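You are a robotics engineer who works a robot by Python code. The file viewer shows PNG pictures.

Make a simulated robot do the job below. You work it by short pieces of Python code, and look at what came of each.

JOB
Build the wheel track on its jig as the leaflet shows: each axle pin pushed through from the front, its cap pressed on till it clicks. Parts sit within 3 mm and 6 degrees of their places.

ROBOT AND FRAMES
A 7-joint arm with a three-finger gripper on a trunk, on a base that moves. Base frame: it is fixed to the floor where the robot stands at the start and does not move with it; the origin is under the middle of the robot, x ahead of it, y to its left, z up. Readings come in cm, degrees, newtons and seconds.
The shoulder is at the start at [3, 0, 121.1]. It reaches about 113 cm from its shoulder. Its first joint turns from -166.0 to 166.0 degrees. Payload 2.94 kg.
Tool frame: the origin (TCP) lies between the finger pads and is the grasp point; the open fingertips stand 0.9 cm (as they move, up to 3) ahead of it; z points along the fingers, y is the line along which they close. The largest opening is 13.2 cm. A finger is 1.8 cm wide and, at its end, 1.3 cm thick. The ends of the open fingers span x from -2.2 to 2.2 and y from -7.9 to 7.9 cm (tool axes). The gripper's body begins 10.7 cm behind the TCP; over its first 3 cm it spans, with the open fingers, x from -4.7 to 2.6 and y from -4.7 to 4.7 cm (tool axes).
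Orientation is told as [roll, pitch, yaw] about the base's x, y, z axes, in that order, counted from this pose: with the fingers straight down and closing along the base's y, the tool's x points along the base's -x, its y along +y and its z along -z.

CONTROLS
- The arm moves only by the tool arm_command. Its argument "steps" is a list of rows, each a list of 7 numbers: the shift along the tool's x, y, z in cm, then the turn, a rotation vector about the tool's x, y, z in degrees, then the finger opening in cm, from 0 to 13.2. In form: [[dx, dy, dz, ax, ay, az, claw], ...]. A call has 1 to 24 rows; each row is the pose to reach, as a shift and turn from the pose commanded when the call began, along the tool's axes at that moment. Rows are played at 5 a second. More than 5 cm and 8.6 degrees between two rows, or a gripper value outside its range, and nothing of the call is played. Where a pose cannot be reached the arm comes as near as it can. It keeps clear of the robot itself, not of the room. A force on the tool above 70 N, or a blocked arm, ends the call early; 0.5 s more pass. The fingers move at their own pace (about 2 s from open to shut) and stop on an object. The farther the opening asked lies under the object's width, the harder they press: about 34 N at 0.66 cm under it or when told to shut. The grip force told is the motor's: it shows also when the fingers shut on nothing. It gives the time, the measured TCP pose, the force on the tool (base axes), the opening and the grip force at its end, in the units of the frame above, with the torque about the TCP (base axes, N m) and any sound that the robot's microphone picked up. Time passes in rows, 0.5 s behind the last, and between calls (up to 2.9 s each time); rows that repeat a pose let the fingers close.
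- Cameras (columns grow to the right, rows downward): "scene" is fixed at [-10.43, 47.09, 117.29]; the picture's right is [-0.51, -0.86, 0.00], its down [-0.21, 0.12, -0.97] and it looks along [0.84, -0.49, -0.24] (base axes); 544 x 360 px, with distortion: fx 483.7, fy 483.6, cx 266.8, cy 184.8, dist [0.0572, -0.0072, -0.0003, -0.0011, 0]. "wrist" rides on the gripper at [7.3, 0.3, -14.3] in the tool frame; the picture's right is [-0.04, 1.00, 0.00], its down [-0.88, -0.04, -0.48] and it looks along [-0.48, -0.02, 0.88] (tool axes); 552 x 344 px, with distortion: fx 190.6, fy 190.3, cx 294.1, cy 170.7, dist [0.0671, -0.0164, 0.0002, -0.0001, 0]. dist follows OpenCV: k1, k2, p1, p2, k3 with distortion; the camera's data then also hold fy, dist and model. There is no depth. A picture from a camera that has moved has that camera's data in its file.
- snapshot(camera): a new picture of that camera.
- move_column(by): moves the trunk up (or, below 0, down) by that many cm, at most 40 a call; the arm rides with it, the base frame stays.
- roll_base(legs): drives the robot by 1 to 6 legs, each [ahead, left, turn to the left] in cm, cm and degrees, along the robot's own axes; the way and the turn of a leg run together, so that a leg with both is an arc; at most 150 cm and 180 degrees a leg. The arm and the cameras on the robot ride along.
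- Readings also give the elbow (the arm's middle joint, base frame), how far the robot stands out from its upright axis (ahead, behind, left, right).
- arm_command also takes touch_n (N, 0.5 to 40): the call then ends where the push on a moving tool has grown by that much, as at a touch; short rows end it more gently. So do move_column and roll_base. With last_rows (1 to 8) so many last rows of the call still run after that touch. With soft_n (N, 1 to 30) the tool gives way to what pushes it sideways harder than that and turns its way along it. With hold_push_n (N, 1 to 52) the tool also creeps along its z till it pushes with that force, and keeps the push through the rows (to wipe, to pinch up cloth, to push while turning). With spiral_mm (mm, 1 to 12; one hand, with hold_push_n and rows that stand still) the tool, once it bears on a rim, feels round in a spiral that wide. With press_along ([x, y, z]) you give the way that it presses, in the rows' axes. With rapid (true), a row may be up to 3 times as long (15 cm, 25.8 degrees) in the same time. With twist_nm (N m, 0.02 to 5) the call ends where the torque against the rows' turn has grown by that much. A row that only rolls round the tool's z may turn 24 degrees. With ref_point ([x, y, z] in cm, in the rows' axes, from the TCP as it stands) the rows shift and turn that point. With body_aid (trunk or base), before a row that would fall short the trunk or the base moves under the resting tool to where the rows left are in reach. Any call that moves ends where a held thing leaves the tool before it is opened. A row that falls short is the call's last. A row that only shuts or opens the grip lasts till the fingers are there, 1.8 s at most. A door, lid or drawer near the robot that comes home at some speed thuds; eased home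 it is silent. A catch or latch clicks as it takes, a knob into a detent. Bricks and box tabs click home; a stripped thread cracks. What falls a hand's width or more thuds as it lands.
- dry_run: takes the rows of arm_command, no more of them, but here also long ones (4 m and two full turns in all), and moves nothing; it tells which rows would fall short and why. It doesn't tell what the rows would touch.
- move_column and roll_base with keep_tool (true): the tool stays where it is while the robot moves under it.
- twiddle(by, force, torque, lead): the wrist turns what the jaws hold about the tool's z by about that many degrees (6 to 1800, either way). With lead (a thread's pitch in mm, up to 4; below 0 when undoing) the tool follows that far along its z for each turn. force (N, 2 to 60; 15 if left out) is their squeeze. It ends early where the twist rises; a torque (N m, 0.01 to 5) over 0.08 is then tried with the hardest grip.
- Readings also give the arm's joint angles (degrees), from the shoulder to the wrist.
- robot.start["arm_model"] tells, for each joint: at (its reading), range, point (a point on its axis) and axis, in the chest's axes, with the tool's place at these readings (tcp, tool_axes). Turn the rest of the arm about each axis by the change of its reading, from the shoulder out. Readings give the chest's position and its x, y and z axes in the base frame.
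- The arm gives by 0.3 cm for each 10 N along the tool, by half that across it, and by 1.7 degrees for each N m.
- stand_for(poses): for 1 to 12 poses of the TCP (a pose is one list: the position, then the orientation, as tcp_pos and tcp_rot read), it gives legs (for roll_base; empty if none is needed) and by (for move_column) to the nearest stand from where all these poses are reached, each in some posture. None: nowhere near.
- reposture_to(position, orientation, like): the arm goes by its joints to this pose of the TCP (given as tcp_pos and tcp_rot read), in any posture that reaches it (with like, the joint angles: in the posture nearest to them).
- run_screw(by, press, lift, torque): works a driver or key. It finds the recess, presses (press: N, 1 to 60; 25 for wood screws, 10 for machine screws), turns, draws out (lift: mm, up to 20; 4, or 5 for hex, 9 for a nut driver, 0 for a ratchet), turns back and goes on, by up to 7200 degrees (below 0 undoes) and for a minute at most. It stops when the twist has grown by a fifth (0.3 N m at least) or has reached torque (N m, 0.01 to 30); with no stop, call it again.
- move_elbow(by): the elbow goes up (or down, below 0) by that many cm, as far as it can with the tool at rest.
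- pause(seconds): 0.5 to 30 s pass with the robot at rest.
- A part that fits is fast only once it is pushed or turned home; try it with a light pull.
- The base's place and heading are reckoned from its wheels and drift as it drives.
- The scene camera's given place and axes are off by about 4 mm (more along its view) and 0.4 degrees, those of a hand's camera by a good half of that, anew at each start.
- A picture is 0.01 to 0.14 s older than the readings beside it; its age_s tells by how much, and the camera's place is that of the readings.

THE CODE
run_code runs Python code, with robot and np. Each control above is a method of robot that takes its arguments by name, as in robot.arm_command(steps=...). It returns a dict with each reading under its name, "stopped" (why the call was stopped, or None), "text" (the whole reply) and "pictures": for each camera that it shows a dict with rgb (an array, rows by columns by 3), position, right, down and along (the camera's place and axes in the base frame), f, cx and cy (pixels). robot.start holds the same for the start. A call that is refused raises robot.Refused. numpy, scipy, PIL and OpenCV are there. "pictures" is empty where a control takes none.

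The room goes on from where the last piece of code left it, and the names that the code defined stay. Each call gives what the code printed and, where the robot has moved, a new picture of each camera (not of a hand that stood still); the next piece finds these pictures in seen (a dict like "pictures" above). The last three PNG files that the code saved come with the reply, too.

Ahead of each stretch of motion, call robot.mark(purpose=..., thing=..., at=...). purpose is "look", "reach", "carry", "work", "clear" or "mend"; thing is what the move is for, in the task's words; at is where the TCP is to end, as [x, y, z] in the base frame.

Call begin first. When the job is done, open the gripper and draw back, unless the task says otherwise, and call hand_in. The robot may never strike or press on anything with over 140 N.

Request:
begin()

```text
The code runs in /workdir/runs/start0.
clock: 0.0
tcp_pos: [43.66, -23.86, 109.48]
tcp_rot: [0.0, 0.1, 0.0]
ft_force: [0.1, 0.2, -0.4]
wrist_torque: [-0.02, -0.01, 0.03]
opening: 13.21
gripper_force: 0.0
joint angles: [30.6, 1.7, 23.7, 108.0, 0.1, 46.5, -30.7]
elbow: [15.23, -6.99, 161.69]
trunk travel left (down, up): [-27.5, 26.5]
robot x, y, heading: [-0.09, -0.04, 0.2]
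stands out: [50.3, 27.0, 27.3, 32.8]
chest position: [0.37, -0.19, 121.09]
chest axes: [[1.0, 0.0, -0.0032], [0.0, 1.0, 0.0007], [0.0032, -0.0007, 1.0]]
at 0 s; pictures: scene, wrist
```

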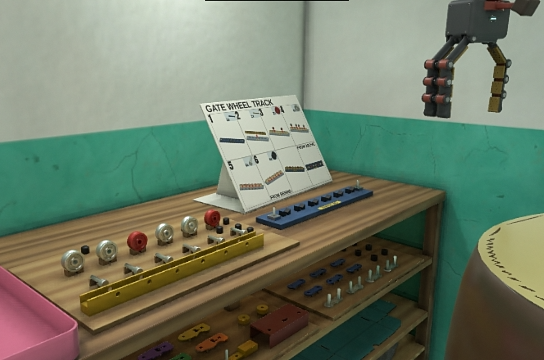

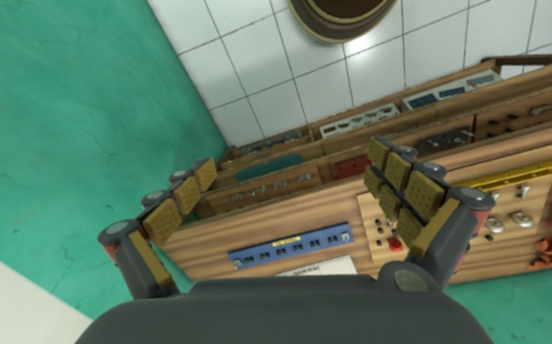

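```python
from PIL import Image
import cv2, json
s=robot.start
print(s.keys())
for k,v in s['pictures'].items():
    print(k,{a:(b if a!='rgb' else b.shape) for a,b in v.items()})
print(s['arm_model'])
def up(img,box,k,name):
    x0,y0,x1,y1=box
    c=img[y0:y1,x0:x1]
    c=cv2.resize(c,None,fx=k,fy=k,interpolation=cv2.INTER_CUBIC)
    Image.fromarray(c).save(name)
sc=s['pictures']['scene']['rgb']; wr=s['pictures']['wrist']['rgb']
up(sc,(190,85,390,245),6,'a.png')
up(sc,(50,190,310,340),5,'b.png')
up(wr,(200,130,552,300),4,'c.png')
```

```text
dict_keys(['stopped', 'text', 'clock', 'tcp_pos', 'tcp_rot', 'ft_force', 'wrist_torque', 'opening', 'gripper_force', 'joint angles', 'elbow', 'trunk travel left (down, up)', 'robot x, y, heading', 'stands out', 'chest position', 'chest axes', 'pictures', 'arm_model'])
scene {'position': array([-10.43,  47.09, 117.29]), 'right': array([-0.5064, -0.8623,  0.    ]), 'down': array([-0.2106,  0.1237, -0.9697]), 'along': array([ 0.8361, -0.4911, -0.2443]), 'f': 483.7, 'cx': 266.8, 'cy': 184.8, 'fy': 483.6, 'dist': array([ 0.0572, -0.0072, -0.0003, -0.0011,  0.    ]), 'model': 'radial', 'age_s': 0.037, 'rgb': (360, 544, 3)}
wrist {'position': array([ 36.68, -23.52, 123.77]), 'right': array([ 4.290e-02,  9.991e-01, -2.000e-04]), 'down': array([ 0.8796, -0.0377,  0.4741]), 'along': array([ 0.4737, -0.0206, -0.8805]), 'f': 190.6, 'cx': 294.1, 'cy': 170.7, 'fy': 190.3, 'dist': array([ 0.0671, -0.0164,  0.0002, -0.0001,  0.    ]), 'model': 'radial', 'age_s': 0.045, 'rgb': (344, 552, 3)}
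{'at': [30.63, 1.68, 23.73, 108.0, 0.09, 46.48, -30.7], 'range': [[-164.0, 164.0], [-84.0, 118.0], [-26.0, 95.0], [2.0, 147.0], [-164.0, 164.0], [-115.0, 115.0], [-172.0, 172.0]], 'point': [[2.67, 0.07, -17.68], [2.61, 0.08, 0.12], [3.1, -0.24, 22.47], [14.53, -7.03, 40.92], [25.26, -13.38, 34.9], [42.87, -23.78, 15.68], [42.91, -23.79, 8.68]], 'axis': [[0.0032, -0.0007, -1.0], [0.5095, 0.8604, 0.0011], [0.5095, 0.8604, 0.0011], [0.5095, 0.8604, 0.0011], [0.6273, -0.3706, -0.685], [0.5104, 0.8599, 0.0022], [0.0055, -0.0007, -1.0]], 'slides': [False, False, False, False, False, False, False], 'tcp': [43.02, -23.8, -11.12], 'tool_axes': [[-1.0, -0.0001, -0.0055], [0.0, 1.0, -0.0007], [0.0055, -0.0007, -1.0]]}
at 0 s; pictures: a.png, b.png, c.png
```

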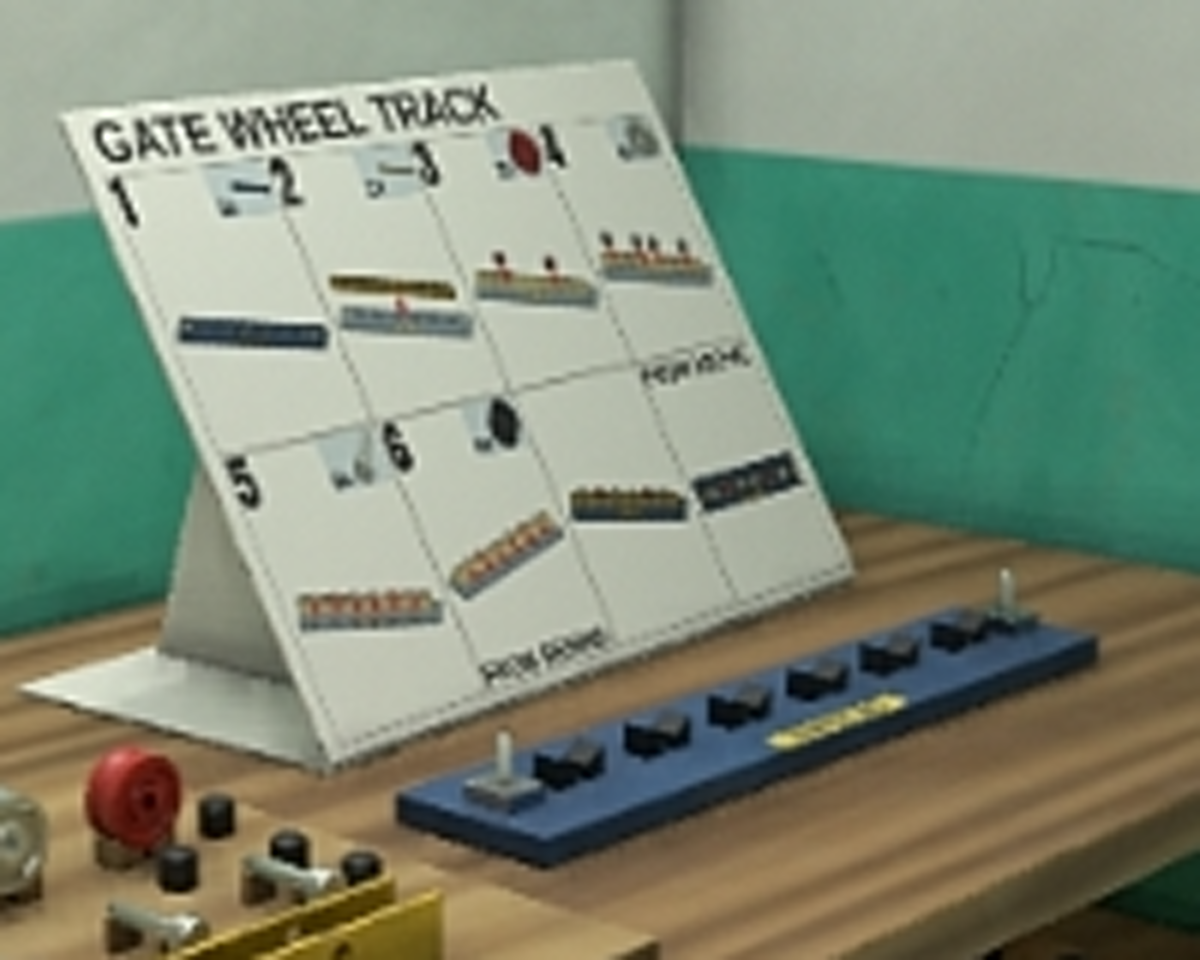

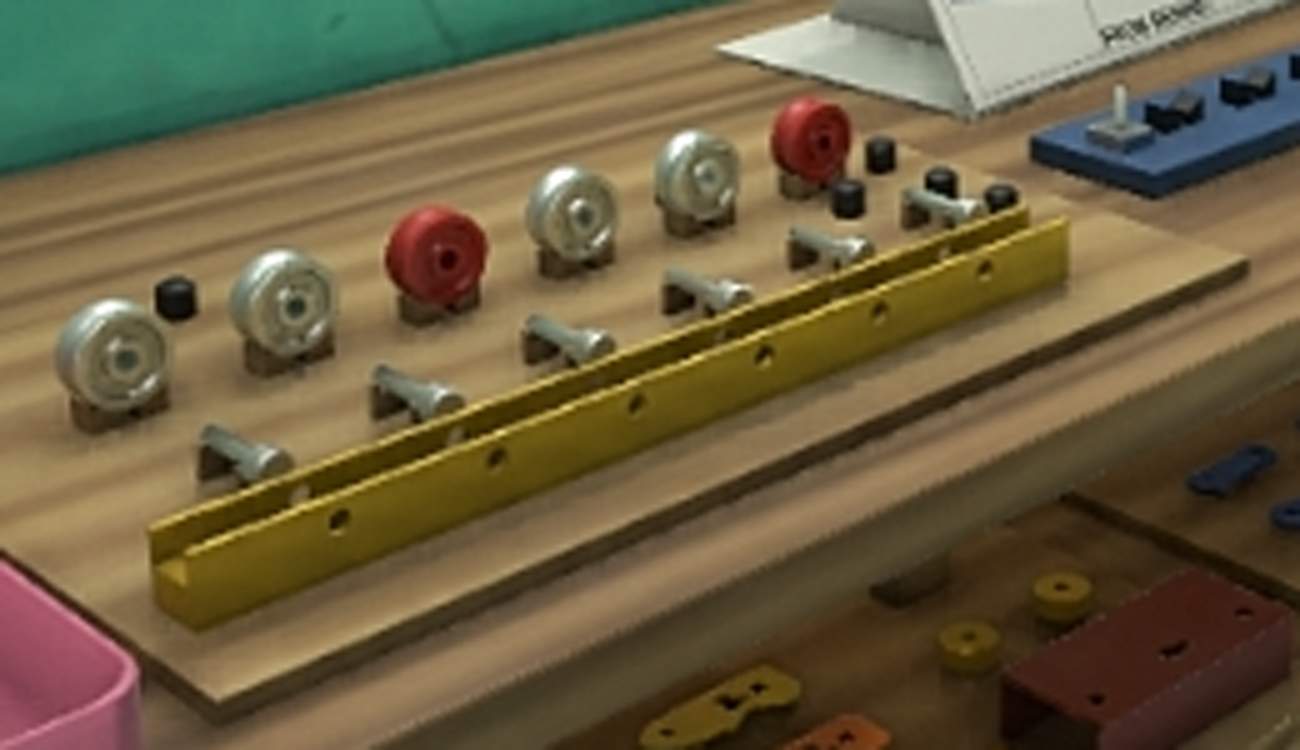

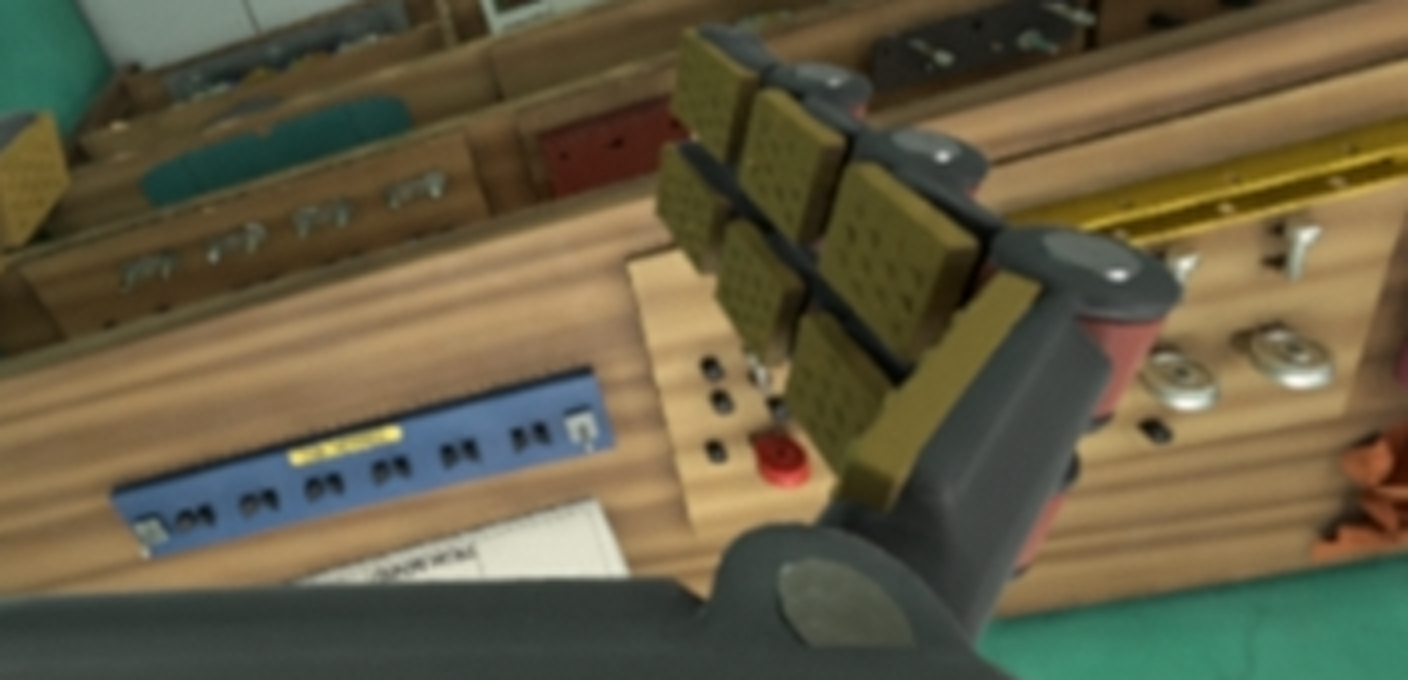

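```python
from scipy.spatial.transform import Rotation as Rot
def Kd(c):
    K=np.array([[c['f'],0,c['cx']],[0,c.get('fy',c['f']),c['cy']],[0,0,1.]])
    return K,np.array(c['dist'],float)
def camR(c):
    R=np.array([c['right'],c['down'],c['along']],float).T
    u,_,vt=np.linalg.svd(R); return u@vt
def ray(c,uv):
    K,d=Kd(c)
    p=cv2.undistortPointsIter(np.array([[uv]],float),K,d,None,None,(cv2.TERM_CRITERIA_COUNT|cv2.TERM_CRITERIA_EPS,50,1e-9))[0,0]
    v=camR(c)@np.array([p[0],p[1],1.]); return np.array(c['position'],float),v/np.linalg.norm(v)
def proj(c,P):
    K,d=Kd(c); P=np.atleast_2d(np.array(P,float))
    Q=(P-np.array(c['position']))@camR(c)
    uv,_=cv2.projectPoints(Q,np.zeros(3),np.zeros(3),K,d); return uv[:,0,:]
def onz(c,uv,z):
    o,v=ray(c,uv); return o+v*(z-o[2])/v[2]
def tri(obs):
    A=np.zeros((3,3));b=np.zeros(3)
    for c,uv in obs:
        o,v=ray(c,uv); M=np.eye(3)-np.outer(v,v); A+=M;b+=M@o
    P=np.linalg.solve(A,b)
    return P,[np.round(proj(c,P)[0]-np.array(uv),1) for c,uv in obs]
S0=s['pictures']['scene'];W0=s['pictures']['wrist']
def px(box,k,x,y): return (box[0]+(x+.5)/k-.5,box[1]+(y+.5)/k-.5)
A=lambda x,y:px((190,85),6,x,y);B=lambda x,y:px((50,190),5,x,y);C=lambda x,y:px((200,130),4,x,y)
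for n,a,b in [('jig back-left',A(398,797),C(613,447)),('jig front-left',A(548,843),C(593,378)),('jig front right',A(1098,635),C(112,495)),
 ('left pin top',A(503,735),C(590,448)),('right pin top',A(1007,571),C(146,553)),('red wheel',B(812,140),C(782,458)),('wheel left',B(112,355),C(1290,357)),('wheel2',B(284,303),C(1180,378)),('cap',B(176,297),C(1155,430)),('tray corner',B(1248,260),C(628,263)),('leaflet corner',A(330,765),C(598,500))]:
    print(n,tri([(S0,a),(W0,b)]))
p=robot.snapshot(camera='scene')
print(p.keys())
print(np.abs(p['pictures']['scene']['rgb'].astype(float)-sc).mean())
```

```text
jig back-left (array([86.1838403 , -6.9260473 , 80.99626134]), [array([1.1, 1.4]), array([0.8, 1.3])])
jig front-left (array([78.66780957, -9.19140878, 81.0313895 ]), [array([0.7, 0.8]), array([0.5, 0.8])])
jig front right (array([ 89.18412285, -46.90646229,  81.66744852]), [array([1.6, 1.2]), array([0.8, 1.5])])
left pin top (array([82.74620441, -9.74736586, 84.05175524]), [array([1.1, 1.4]), array([0.8, 1.4])])
right pin top (array([ 92.61111009, -44.05368198,  84.3992227 ]), [array([1.4, 1.3]), array([0.7, 1.7])])
red wheel (array([85.28831476,  4.87323314, 83.07766014]), [array([1.2, 1.8]), array([1.1, 1.6])])
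wheel left (array([76.30261363, 35.81751307, 82.78183112]), [array([1.3, 2.2]), array([1.8, 1.5])])
wheel2 (array([77.94195819, 29.58653551, 82.88146568]), [array([1.3, 2.1]), array([1.7, 1.5])])
cap (array([84.82241603, 32.20724539, 81.23786504]), [array([1.4, 2.3]), array([1.8, 1.7])])
tray corner (array([68.6478154 , -7.51918123, 80.59989761]), [array([1., 1.]), array([0.7, 0.9])])
leaflet corner (array([92.95450697, -7.40173904, 80.44032294]), [array([1. , 1.3]), array([0.7, 1.2])])
dict_keys(['stopped', 'text', 'taken', 'pictures'])
0.8370166122004358
at 0 s; pictures: none, as the robot has not moved
```

```python
def avg(cam,n=6):
    ps=[robot.snapshot(camera=cam)['pictures'][cam] for i in range(n)]
    c=dict(ps[-1]); c['rgb']=np.mean([p['rgb'].astype(np.float32) for p in ps],0).round().astype(np.uint8); return c
S0=avg('scene',12); W0=avg('wrist',8)
th=np.radians(15.6)
U=np.array([np.cos(th),np.sin(th),0]);V=np.array([-np.sin(th),np.cos(th),0]);Z=np.array([0,0,1.])
M=np.array([U,V,Z]).T
def b2w(p): return np.array(p,float)@M.T
def w2b(p): return np.array(p,float)@M
def ortho(c,O,ex,ey,w,h,k):
    xs=(np.arange(int(w*k))+.5)/k; ys=(np.arange(int(h*k))+.5)/k
    X,Y=np.meshgrid(xs,ys)
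    P=np.array(O)+X[...,None]*np.array(ex)+Y[...,None]*np.array(ey)
    uv=proj(c,P.reshape(-1,3)).reshape(X.shape+(2,)).astype(np.float32)
    return cv2.remap(c['rgb'],uv[...,0],uv[...,1],cv2.INTER_CUBIC)
o1=ortho(S0,b2w([115,45,80.3]),-V,-U,140,65,9)
o2=ortho(W0,b2w([115,45,80.3]),-V,-U,140,65,9)
Image.fromarray(np.vstack([o1,o2])).save('a.png')
for n,uv in [('bench FR',(445,192)),('bench BR',(330,170)),('edge',(300,252)),('leaf BL',A(330,765)),('leaf BR',A(857,578))]:
    print(n,w2b(onz(S0,uv,80.3)).round(1))
# leaflet plane
BL=onz(S0,A(330,765),80.3);BR=onz(S0,A(857,578),80.3)
e=(BR-BL)/np.linalg.norm(BR-BL)
o,v=ray(S0,A(60,113)); t=((BL-o)@e)/(v@e); TL=o+t*v
o,v=ray(S0,A(635,60)); t=((BR-o)@e)/(v@e); TR=o+t*v
print(w2b(TL),w2b(TR),np.linalg.norm(BR-BL),np.linalg.norm(TL-BL))
d=(BL-TL)/np.linalg.norm(BL-TL)
Image.fromarray(ortho(S0,TL-e-d,e,d,40,28,32)).save('b.png')
up(S0['rgb'],(400,0,544,130),7,'c.png')
```

```text
bench FR [ 60.9 -87.6  80.3]
bench BR [103.4 -88.7  80.3]
edge [ 61.2 -22.2  80.3]
leaf BL [ 88.8 -33.   80.3]
leaf BR [ 92.9 -75.9  80.3]
[103.87595929 -31.59232879 106.9789603 ] [107.91994553 -74.51165581 107.15064434] 43.109423666225865 30.664269583962692
at 0 s; pictures: a.png, b.png, c.png
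```

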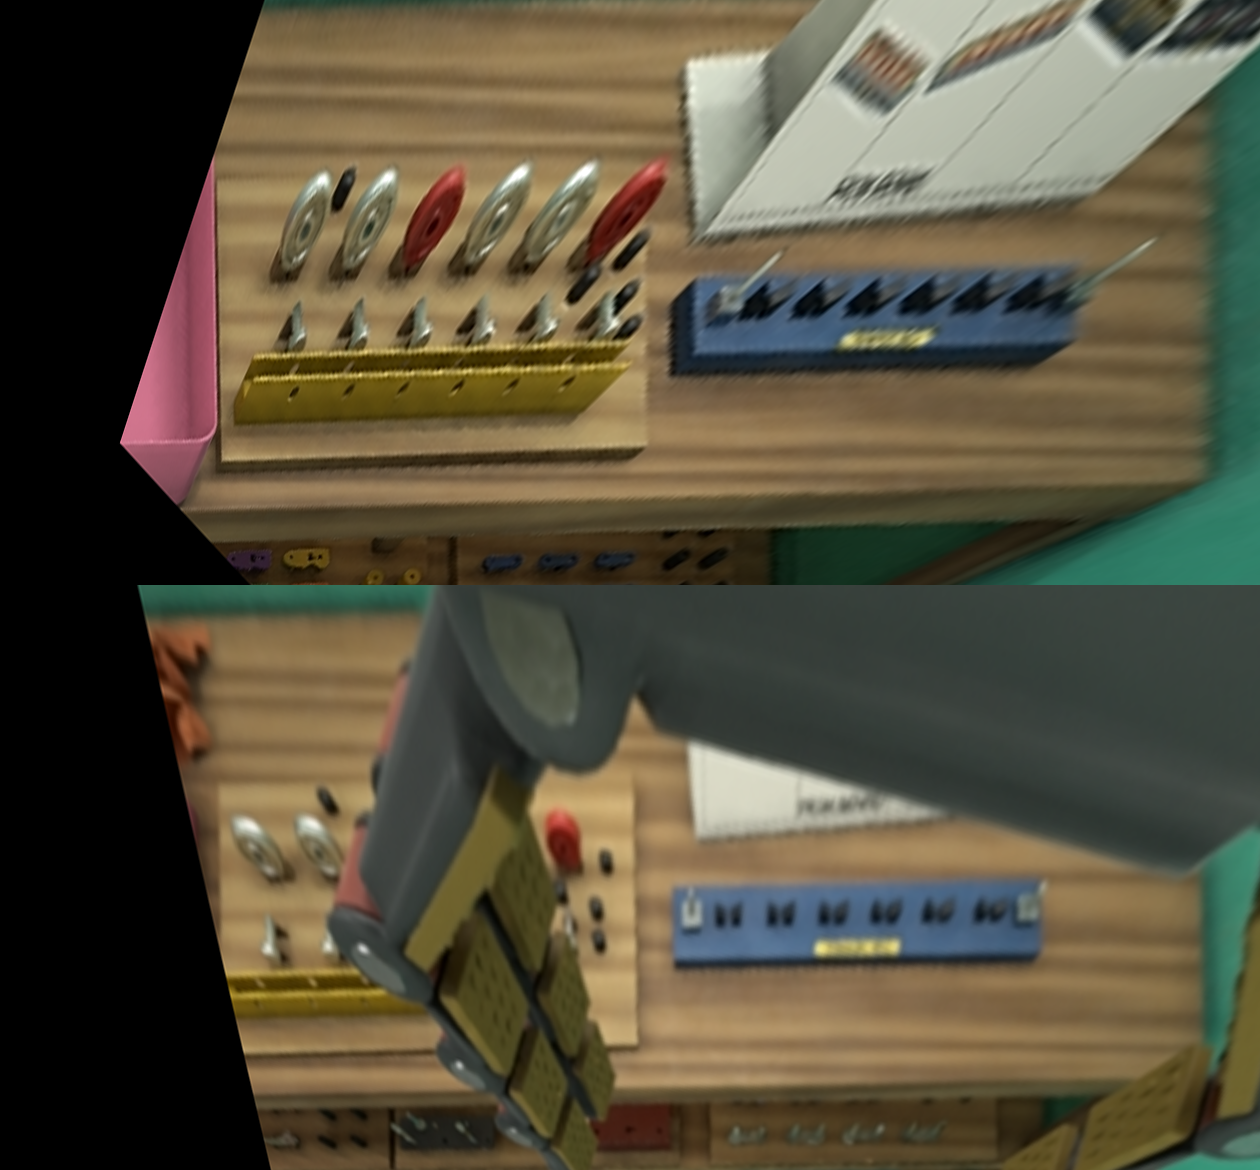

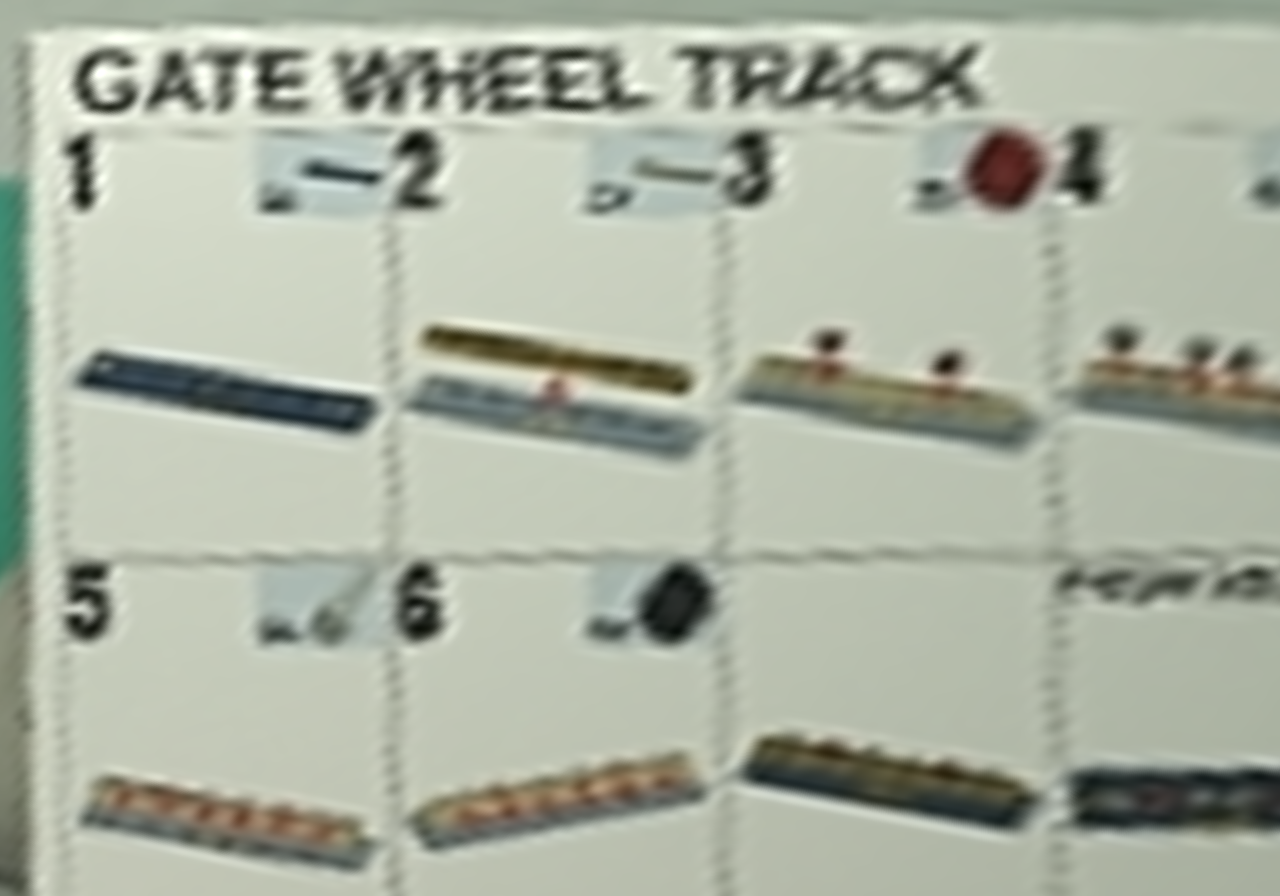

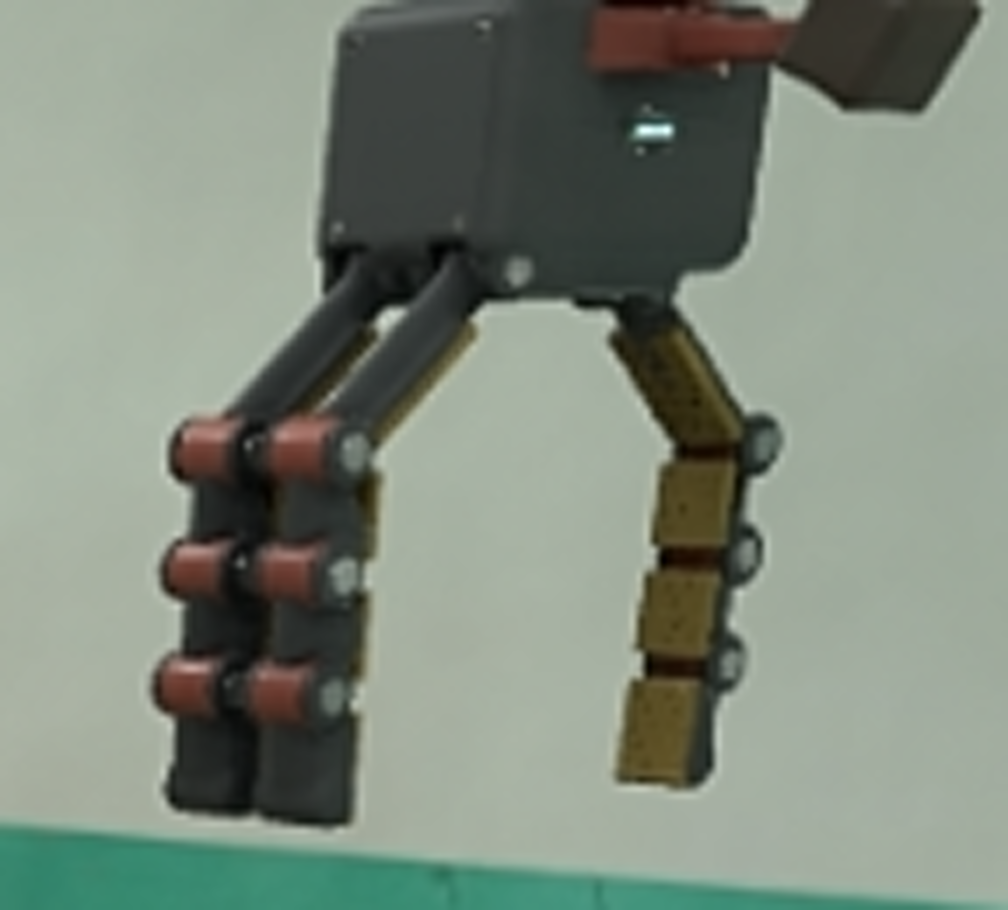

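```python
th=np.radians(17.0)
U=np.array([np.cos(th),np.sin(th),0]);V=np.array([-np.sin(th),np.cos(th),0]);M=np.array([U,V,Z]).T
for n,uv in [('bench FR',(445,192)),('edge',(300,252)),('edge2',(150,322))]:
    print(n,w2b(onz(S0,uv,80.0)).round(1))
tgt=b2w([21,-29,0]); print(tgt)
robot.mark(purpose='reach',thing='bench with jig and channel',at=list(b2w([64.7,-52.9,109.5])))
w=np.radians(16.8); d=Rot.from_euler('z',-w/2).apply(tgt)/np.sinc(w/2/np.pi)
r=robot.roll_base(legs=[[float(d[0]),float(d[1]),16.8]])
print(r['text'])
```

```text
bench FR [ 59.2 -90.2  80. ]
edge [ 61.1 -24.3  80. ]
edge2 [60.4 11.9 80. ]
[ 28.56117931 -21.59303212   0.        ]
clock: 2.6
tcp_pos: [76.84, -31.56, 109.54]
tcp_rot: [0.0, 0.1, 17.0]
ft_force: [1.3, 0.5, -0.6]
wrist_torque: [-0.02, 0.01, -0.01]
opening: 13.21
gripper_force: 0.1
joint angles: [30.6, 1.5, 23.7, 108.1, 0.1, 46.5, -30.7]
elbow: [44.46, -24.09, 161.78]
trunk travel left (down, up): [-27.5, 26.5]
robot x, y, heading: [28.38, -21.33, 17.3]
stands out: [50.1, 30.2, 27.4, 32.7]
chest position: [28.66, -21.44, 121.02]
chest axes: [[0.9566, 0.2914, -0.0022], [-0.2914, 0.9566, 0.0], [0.0021, 0.0007, 1.0]]
at 3 s; pictures: scene, wrist
```

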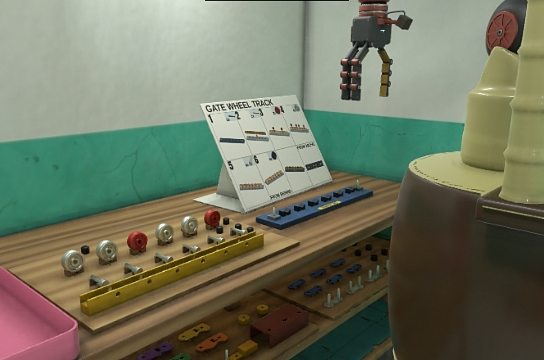

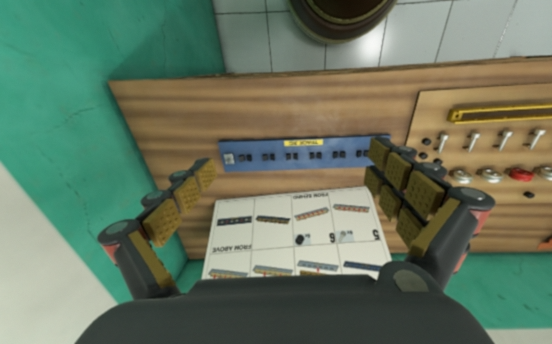

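```python
W1=avg('wrist',8); S1=avg('scene',8)
print({k:v for k,v in W1.items() if k!='rgb'})
def upr(img,box,k,name):
    x0,y0,x1,y1=box
    c=cv2.resize(img[y0:y1,x0:x1],None,fx=k,fy=k,interpolation=cv2.INTER_CUBIC)[::-1,::-1]
    Image.fromarray(np.ascontiguousarray(c)).save(name)
upr(W1['rgb'],(195,125,400,290),7,'a.png')
upr(W1['rgb'],(400,80,552,210),8,'b.png')
Image.fromarray(ortho(W1,b2w([95,20,80.3]),-V,-U,100,40,14)).save('c.png')
```

```text
{'position': array([ 70.05, -33.35, 123.72]), 'right': array([-0.2486,  0.9686,  0.001 ]), 'down': array([0.8526, 0.2183, 0.4747]), 'along': array([ 0.4596,  0.1188, -0.8802]), 'f': 190.6, 'cx': 294.1, 'cy': 170.7, 'fy': 190.3, 'dist': array([ 0.0671, -0.0164,  0.0002, -0.0001,  0.    ]), 'model': 'radial', 'age_s': 0.032}
at 3 s; pictures: a.png, b.png, c.png
```

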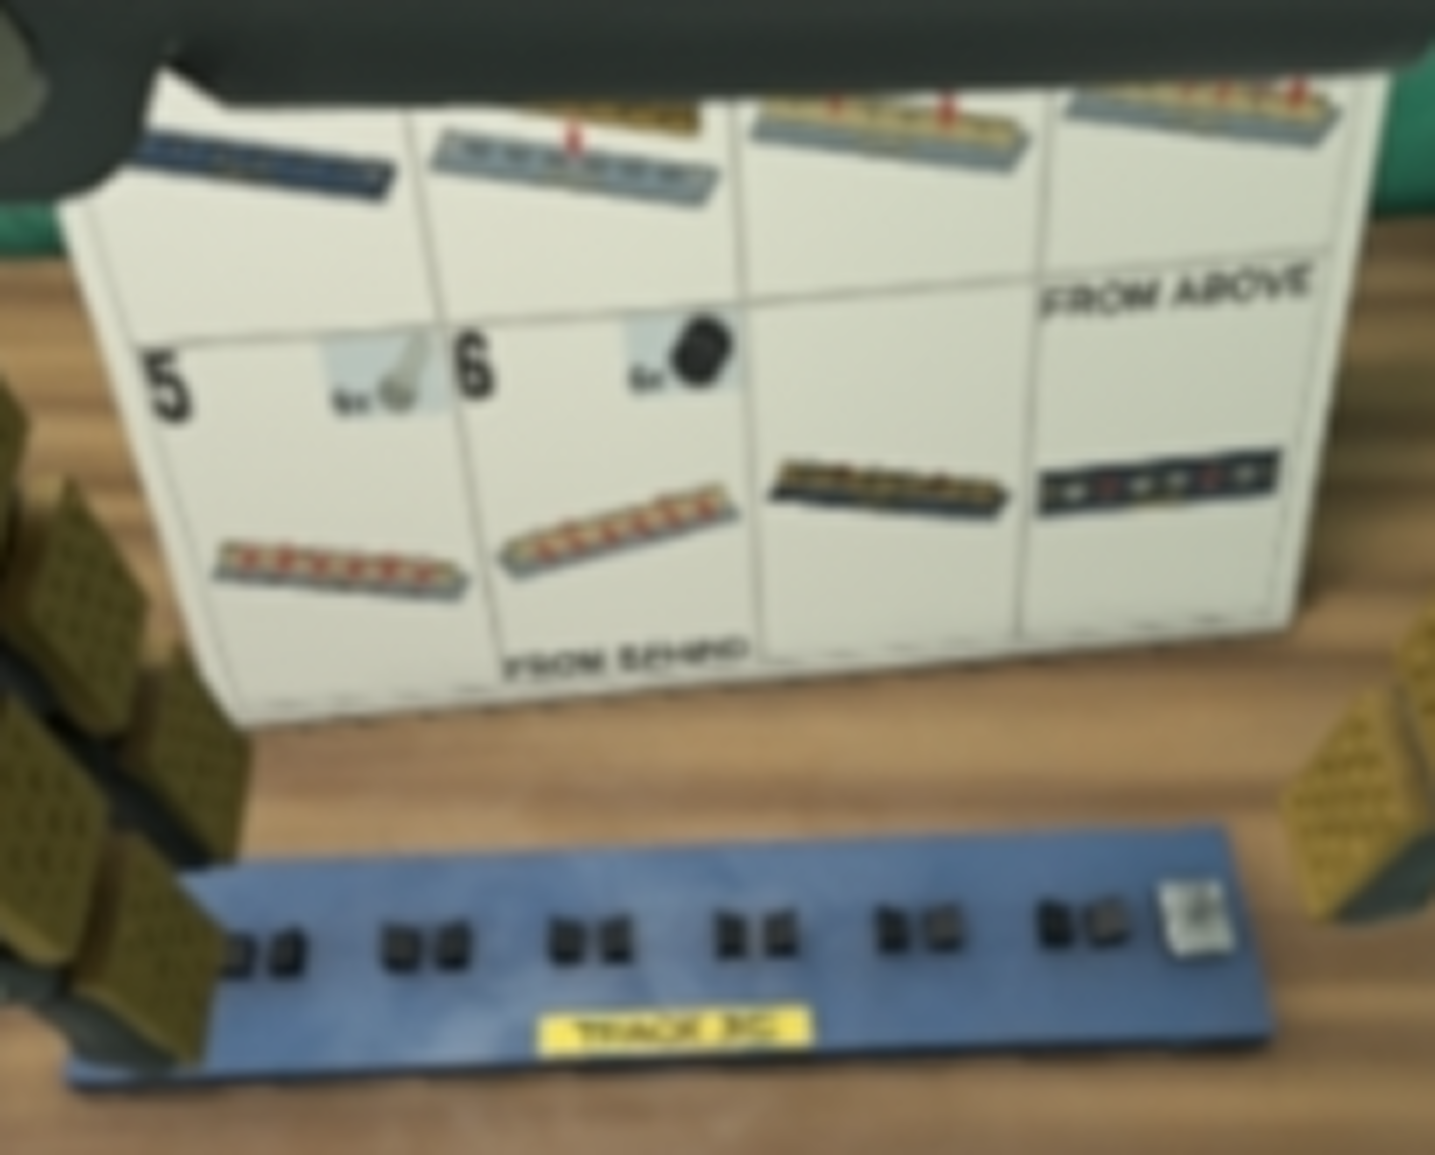

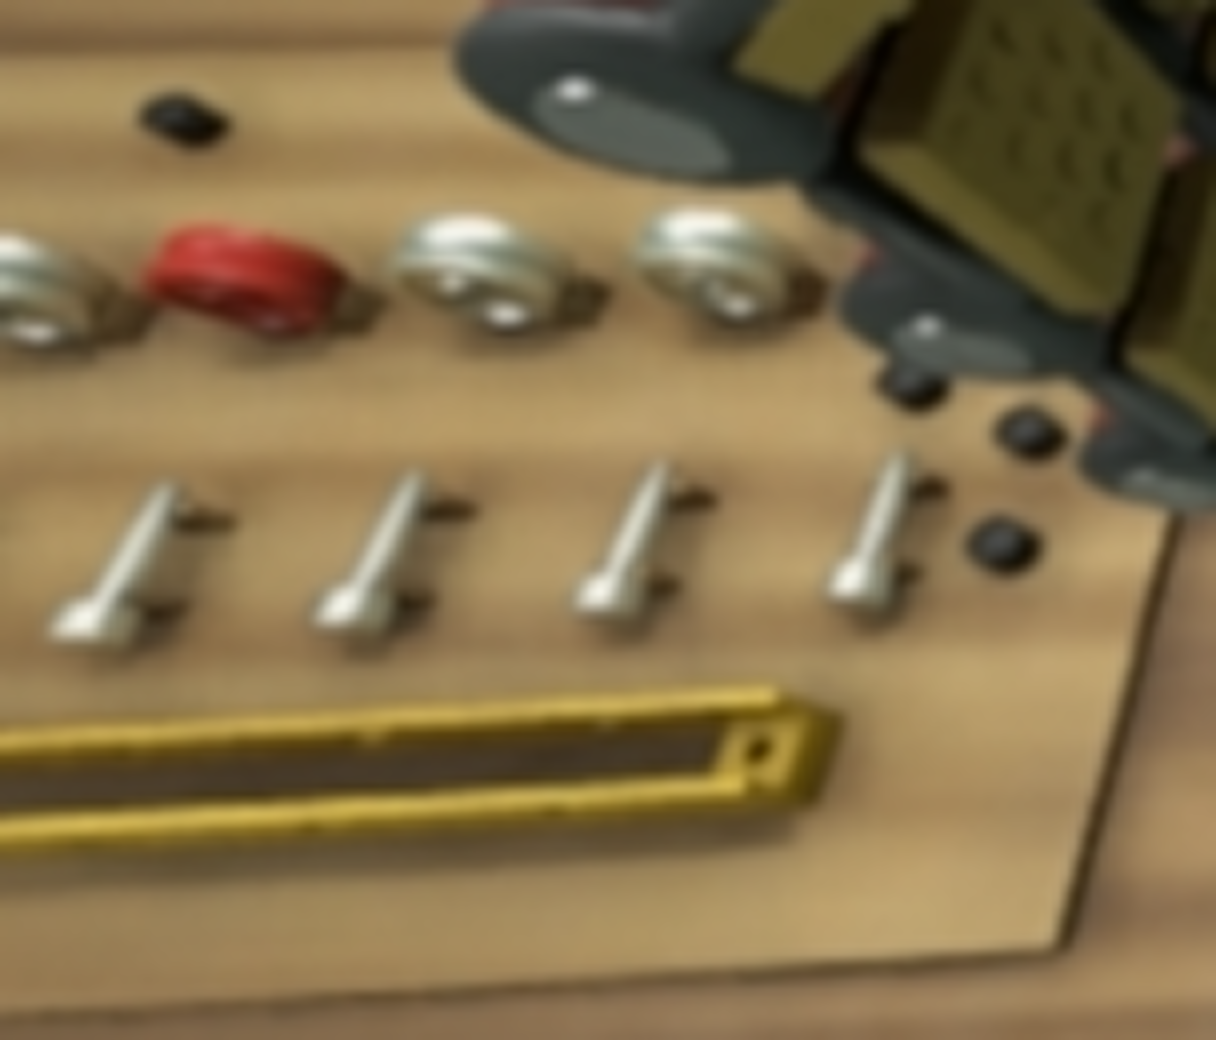

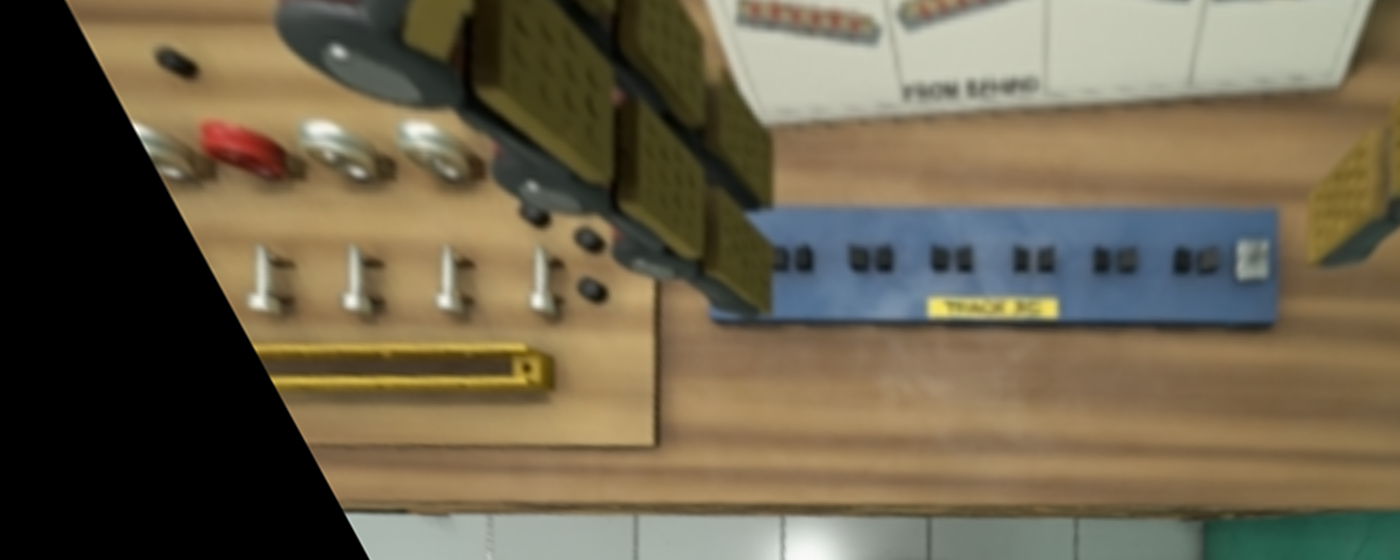

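```python
from scipy.spatial.transform import Slerp
from scipy.interpolate import PchipInterpolator
R0=np.diag([-1.,1,-1])
def ori(yaw=0,tilt=0,roll=0):
    # bench frame; tilt>0: fingers lean toward tool -x side (away from the camera)
    return Rot.from_euler('z',yaw,degrees=True).as_matrix()@Rot.from_euler('y',-tilt,degrees=True).as_matrix()@Rot.from_euler('x',roll,degrees=True).as_matrix()@R0
def rpose(r):
    return w2b(r['tcp_pos']), M.T@Rot.from_euler('xyz',r['tcp_rot'],degrees=True).as_matrix()@R0
class St: pass
G=St(); G.r=r; G.p,G.R=rpose(r); G.g=13.2; G.log=[]
def eul(R): return Rot.from_matrix(R@R0).as_euler('xyz',degrees=True)
def mkrows(poses,p0,R0_):
    return [[*map(float,R0_.T@(p-p0)),*map(float,Rot.from_matrix(R0_.T@R).as_rotvec(degrees=True)),float(np.clip(g,0,13.2))] for p,R,g in poses]
def path(way,p0,Ra,g0,vmax=3.6,wmax=7.0,gmax=1.6,nmin=1,ease=True):
    P=[p0];Rs=[Ra];gs=[g0]
    for p,R,g in way:
        P.append(np.array(p,float) if p is not None else P[-1]);Rs.append(R if R is not None else Rs[-1]);gs.append(g if g is not None else gs[-1])
    T=[0]
    for i in range(1,len(P)):
        a=np.degrees(Rot.from_matrix(Rs[i-1].T@Rs[i]).magnitude())
        T.append(T[-1]+max(np.linalg.norm(P[i]-P[i-1])/vmax,a/wmax,abs(gs[i]-gs[i-1])/gmax,0.7 if len(P)>2 else 1e-3))
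    T=np.array(T); fp=PchipInterpolator(T,np.array(P)); sl=Slerp(T,Rot.from_matrix(np.array(Rs)))
    n=max(nmin,int(np.ceil(T[-1]+(1.5 if ease and T[-1]>1 else 0))))
    while True:
        if ease and n>2:
            w=np.ones(n); w[0]=0.5; w[-1]=0.35; w[-2]=0.75
        else: w=np.ones(n)
        t=np.minimum(np.cumsum(w)/w.sum()*T[-1],T[-1])
        out=[(fp(x),sl(x).as_matrix(),np.interp(x,T,gs)) for x in t]
        q=[(p0,Ra,g0)]+out
        if all(np.linalg.norm(b[0]-a[0])<4.9 and np.degrees(Rot.from_matrix(a[1].T@b[1]).magnitude())<8.4 for a,b in zip(q,q[1:])): return out
        n+=1
def show(r):
    p,R=rpose(r)
    print('t',r['clock'],'p',p.round(2),'e',eul(R).round(1),'F',w2b(r['ft_force']).round(1),'T',w2b(r['wrist_torque']).round(2),'open',r['opening'],'gf',r['gripper_force'],'stop',r['stopped'])
    known=('clock','tcp_pos','tcp_rot','ft_force','wrist_torque','opening','gripper_force','joint angles','elbow','trunk travel','robot x','stands out','chest ')
    for l in r['text'].split('\n'):
        if l.strip() and not l.startswith(known): print('   |',l)
def play(poses,quiet=False,**kw):
    while poses:
        k=len(poses) if len(poses)<=24 else min(24,(len(poses)+1)//2)
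        part,poses=poses[:k],poses[k:]
        r=robot.arm_command(steps=mkrows(part,G.p,G.R),**kw)
        G.r=r; G.log.append(r); G.g=part[-1][2]
        if r['stopped']:
            G.p,G.R=rpose(r); break
        G.p,G.R=part[-1][0],part[-1][1]
    if not quiet: show(r)
    return r
def go(*way,vmax=3.6,wmax=7.0,gmax=1.6,nmin=1,hold=0,ease=True,**kw):
    ps=path(way,G.p,G.R,G.g,vmax,wmax,gmax,nmin,ease)
    return play(ps+[ps[-1]]*hold,**kw)
def dry(*way):
    ps=[];p,R,g=G.p,G.R,G.g
    for a,b,c in way:
        p=np.array(a,float) if a is not None else p;R=b if b is not None else R;ps.append((p,R,g))
    print(robot.dry_run(steps=mkrows(ps,G.p,G.R))['text'])
def mark(purpose,thing,p): robot.mark(purpose=purpose,thing=thing,at=[float(x) for x in b2w(p)])
def tob(c):
    c=dict(c)
    for k in('position','right','down','along'): c[k]=w2b(c[k])
    return c
VW={}
def shot(name,n=6,cam='wrist'):
    c=tob(avg(cam,n)); c['tcp'],c['Rt']=rpose(G.r); c['open']=G.r['opening']; c['cmd']=(G.p.copy(),G.R.copy()); c['q']=G.r['joint angles']; VW[name]=c
    return c
W1=shot('w1'); S1=shot('s1',cam='scene')
print(W1['Rt'].T@(W1['position']-W1['tcp']))
dry(([76,-62,91],ori(90),None),([76,-27,91],None,None),([68.5,0,91],None,None),([82,14,85],None,None))
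mark('look','jig',[76,-61,91])
r=go(([76,-61,91],ori(90),7.0))
c=shot('j1'); print(c['Rt'].T@(c['position']-c['tcp']),r['joint angles'])
upr(c['rgb'],(150,0,440,290),4,'a.png')
```

```text
[  7.04139271   0.27341836 -14.16773204]
every row is in reach
t 6.6 p [ 76.1 -61.1  90.9] e [ 0.3 -0.1 90.2] F [-0.3 -0.5 -0.4] T [ 0.01  0.02 -0.02] open 7.46 gf 0.1 stop None
   | joints allow a turn about the tool's z of: [290.0, -50.0]
[  7.16967851   0.16660871 -14.32185922] [31.7, 31.3, 26.9, 84.6, 0.2, 37.2, -122.0]
at 7 s; pictures: scene, wrist, a.png
```

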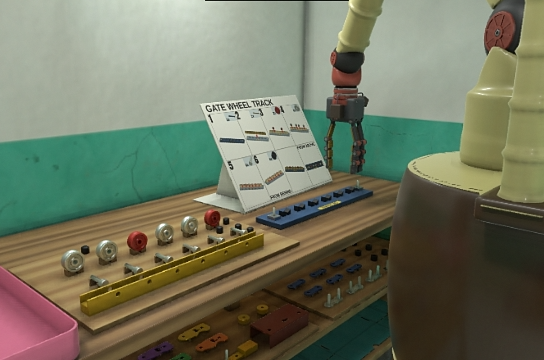

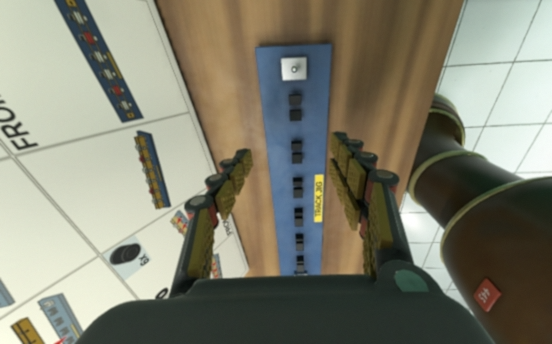

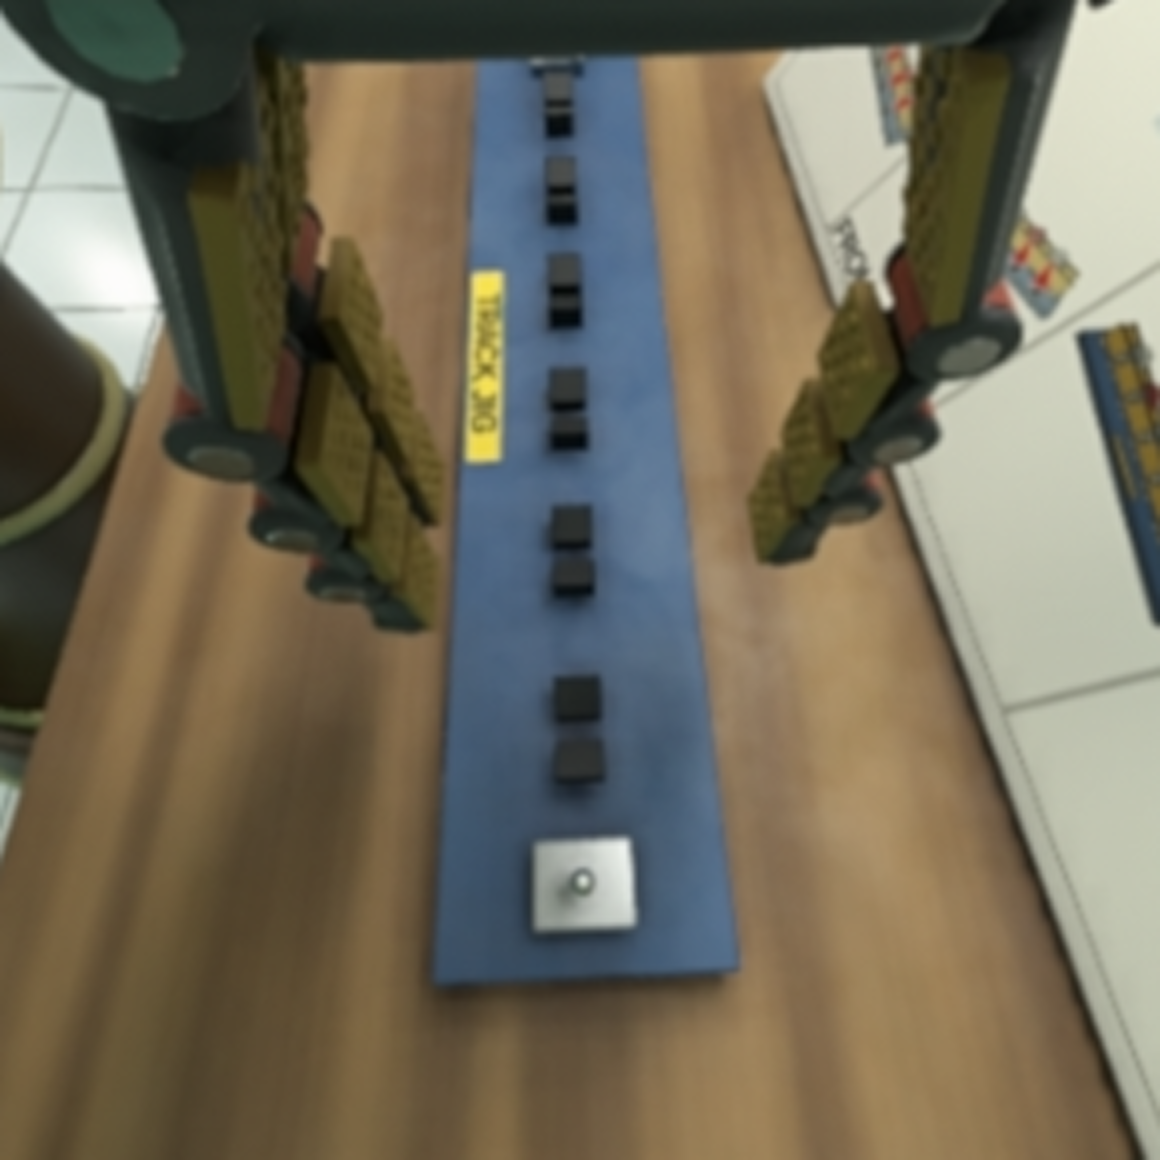

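```python
print(r['text'])
for n in('w1','j1'):
    c=VW[n]; print(n,c['position'],c['tcp'],c['cmd'][0],c['cmd'][1].T@(c['position']-c['cmd'][0]),'\n',(c['Rt'].T@camR(c)).T.round(4),'\n',(c['cmd'][1].T@camR(c)).T.round(4))
c=VW['j1']
BL=onz(W1,(195+(1435-240)/7,125+(1155-728)/7),80);BR=onz(W1,(195+(1435-1295)/7,125+(1155-628)/7),80);print(BL,BR)
e=(BR-BL)/np.linalg.norm(BR-BL); nb=np.cross(Z,e); d=-(nb*0.5+Z*0.866)
Image.fromarray(ortho(c,BL-d*16+e*8,e,d,35,16,42)).save('a.png')
mark('look','jig',[75,-27,91])
r=go(([75,-27,91],None,6.0))
c=shot('j2'); print(c['Rt'].T@(c['position']-c['tcp']),c['cmd'][1].T@(c['position']-c['cmd'][0]),r['joint angles'])
upr(c['rgb'],(150,0,440,290),4,'b.png')
```

```text
clock: 6.6
tcp_pos: [90.64, -36.18, 90.9]
tcp_rot: [0.3, -0.1, 107.2]
ft_force: [-0.1, -0.6, -0.4]
wrist_torque: [0.0, 0.02, -0.02]
opening: 7.46
gripper_force: 0.1
joint angles: [31.7, 31.3, 26.9, 84.6, 0.2, 37.2, -122.0]
elbow: [62.73, -28.63, 148.45]
joints allow a turn about the tool's z of: [290.0, -50.0]
trunk travel left (down, up): [-27.5, 26.5]
robot x, y, heading: [28.35, -21.31, 17.3]
stands out: [62.1, 30.2, 27.1, 41.8]
chest position: [28.97, -21.52, 121.05]
chest axes: [[0.9566, 0.2913, -0.0048], [-0.2913, 0.9566, 0.0017], [0.0051, -0.0003, 1.0]]
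w1 [ 57.2385518  -52.37340153 123.72      ] [ 64.25520645 -52.64681989 109.54      ] [ 64.25520645 -52.64681989 109.54      ] [  7.04139271   0.27341836 -14.16773204] 
 [[-0.0455  0.999  -0.0011]
 [-0.8784 -0.0405 -0.4762]
 [-0.4758 -0.0207  0.8793]] 
 [[-0.0455  0.999  -0.0011]
 [-0.8784 -0.0405 -0.4762]
 [-0.4758 -0.0207  0.8793]]
j1 [ 76.03495174 -68.29461848 105.21      ] [ 76.1014548  -61.09967739  90.9       ] [ 76. -61.  91.] [  7.29461848  -0.03495174 -14.21      ] 
 [[-0.0443  0.999   0.001 ]
 [-0.8771 -0.0384 -0.4788]
 [-0.4783 -0.0221  0.8779]] 
 [[-0.0408  0.9992 -0.0043]
 [-0.8764 -0.0379 -0.4801]
 [-0.4799 -0.0158  0.8772]]
[ 86.37836398 -34.3072613   80.        ] [ 89.20765544 -75.99777503  80.        ]
t 10.0 p [ 75.24 -26.99  91.26] e [ 0.   0.1 89.9] F [-1.   0.8 -0.4] T [0.   0.   0.02] open 6.11 gf 0.1 stop None
   | joints allow a turn about the tool's z of: [260.0, -80.0]
[  7.43111229   0.14951134 -14.15705183] [  7.39259806  -0.07499783 -14.43      ] [-1.9, 19.2, 33.1, 99.2, 0.0, 28.3, -88.0]
at 10 s; pictures: scene, wrist, a.png, b.png
```

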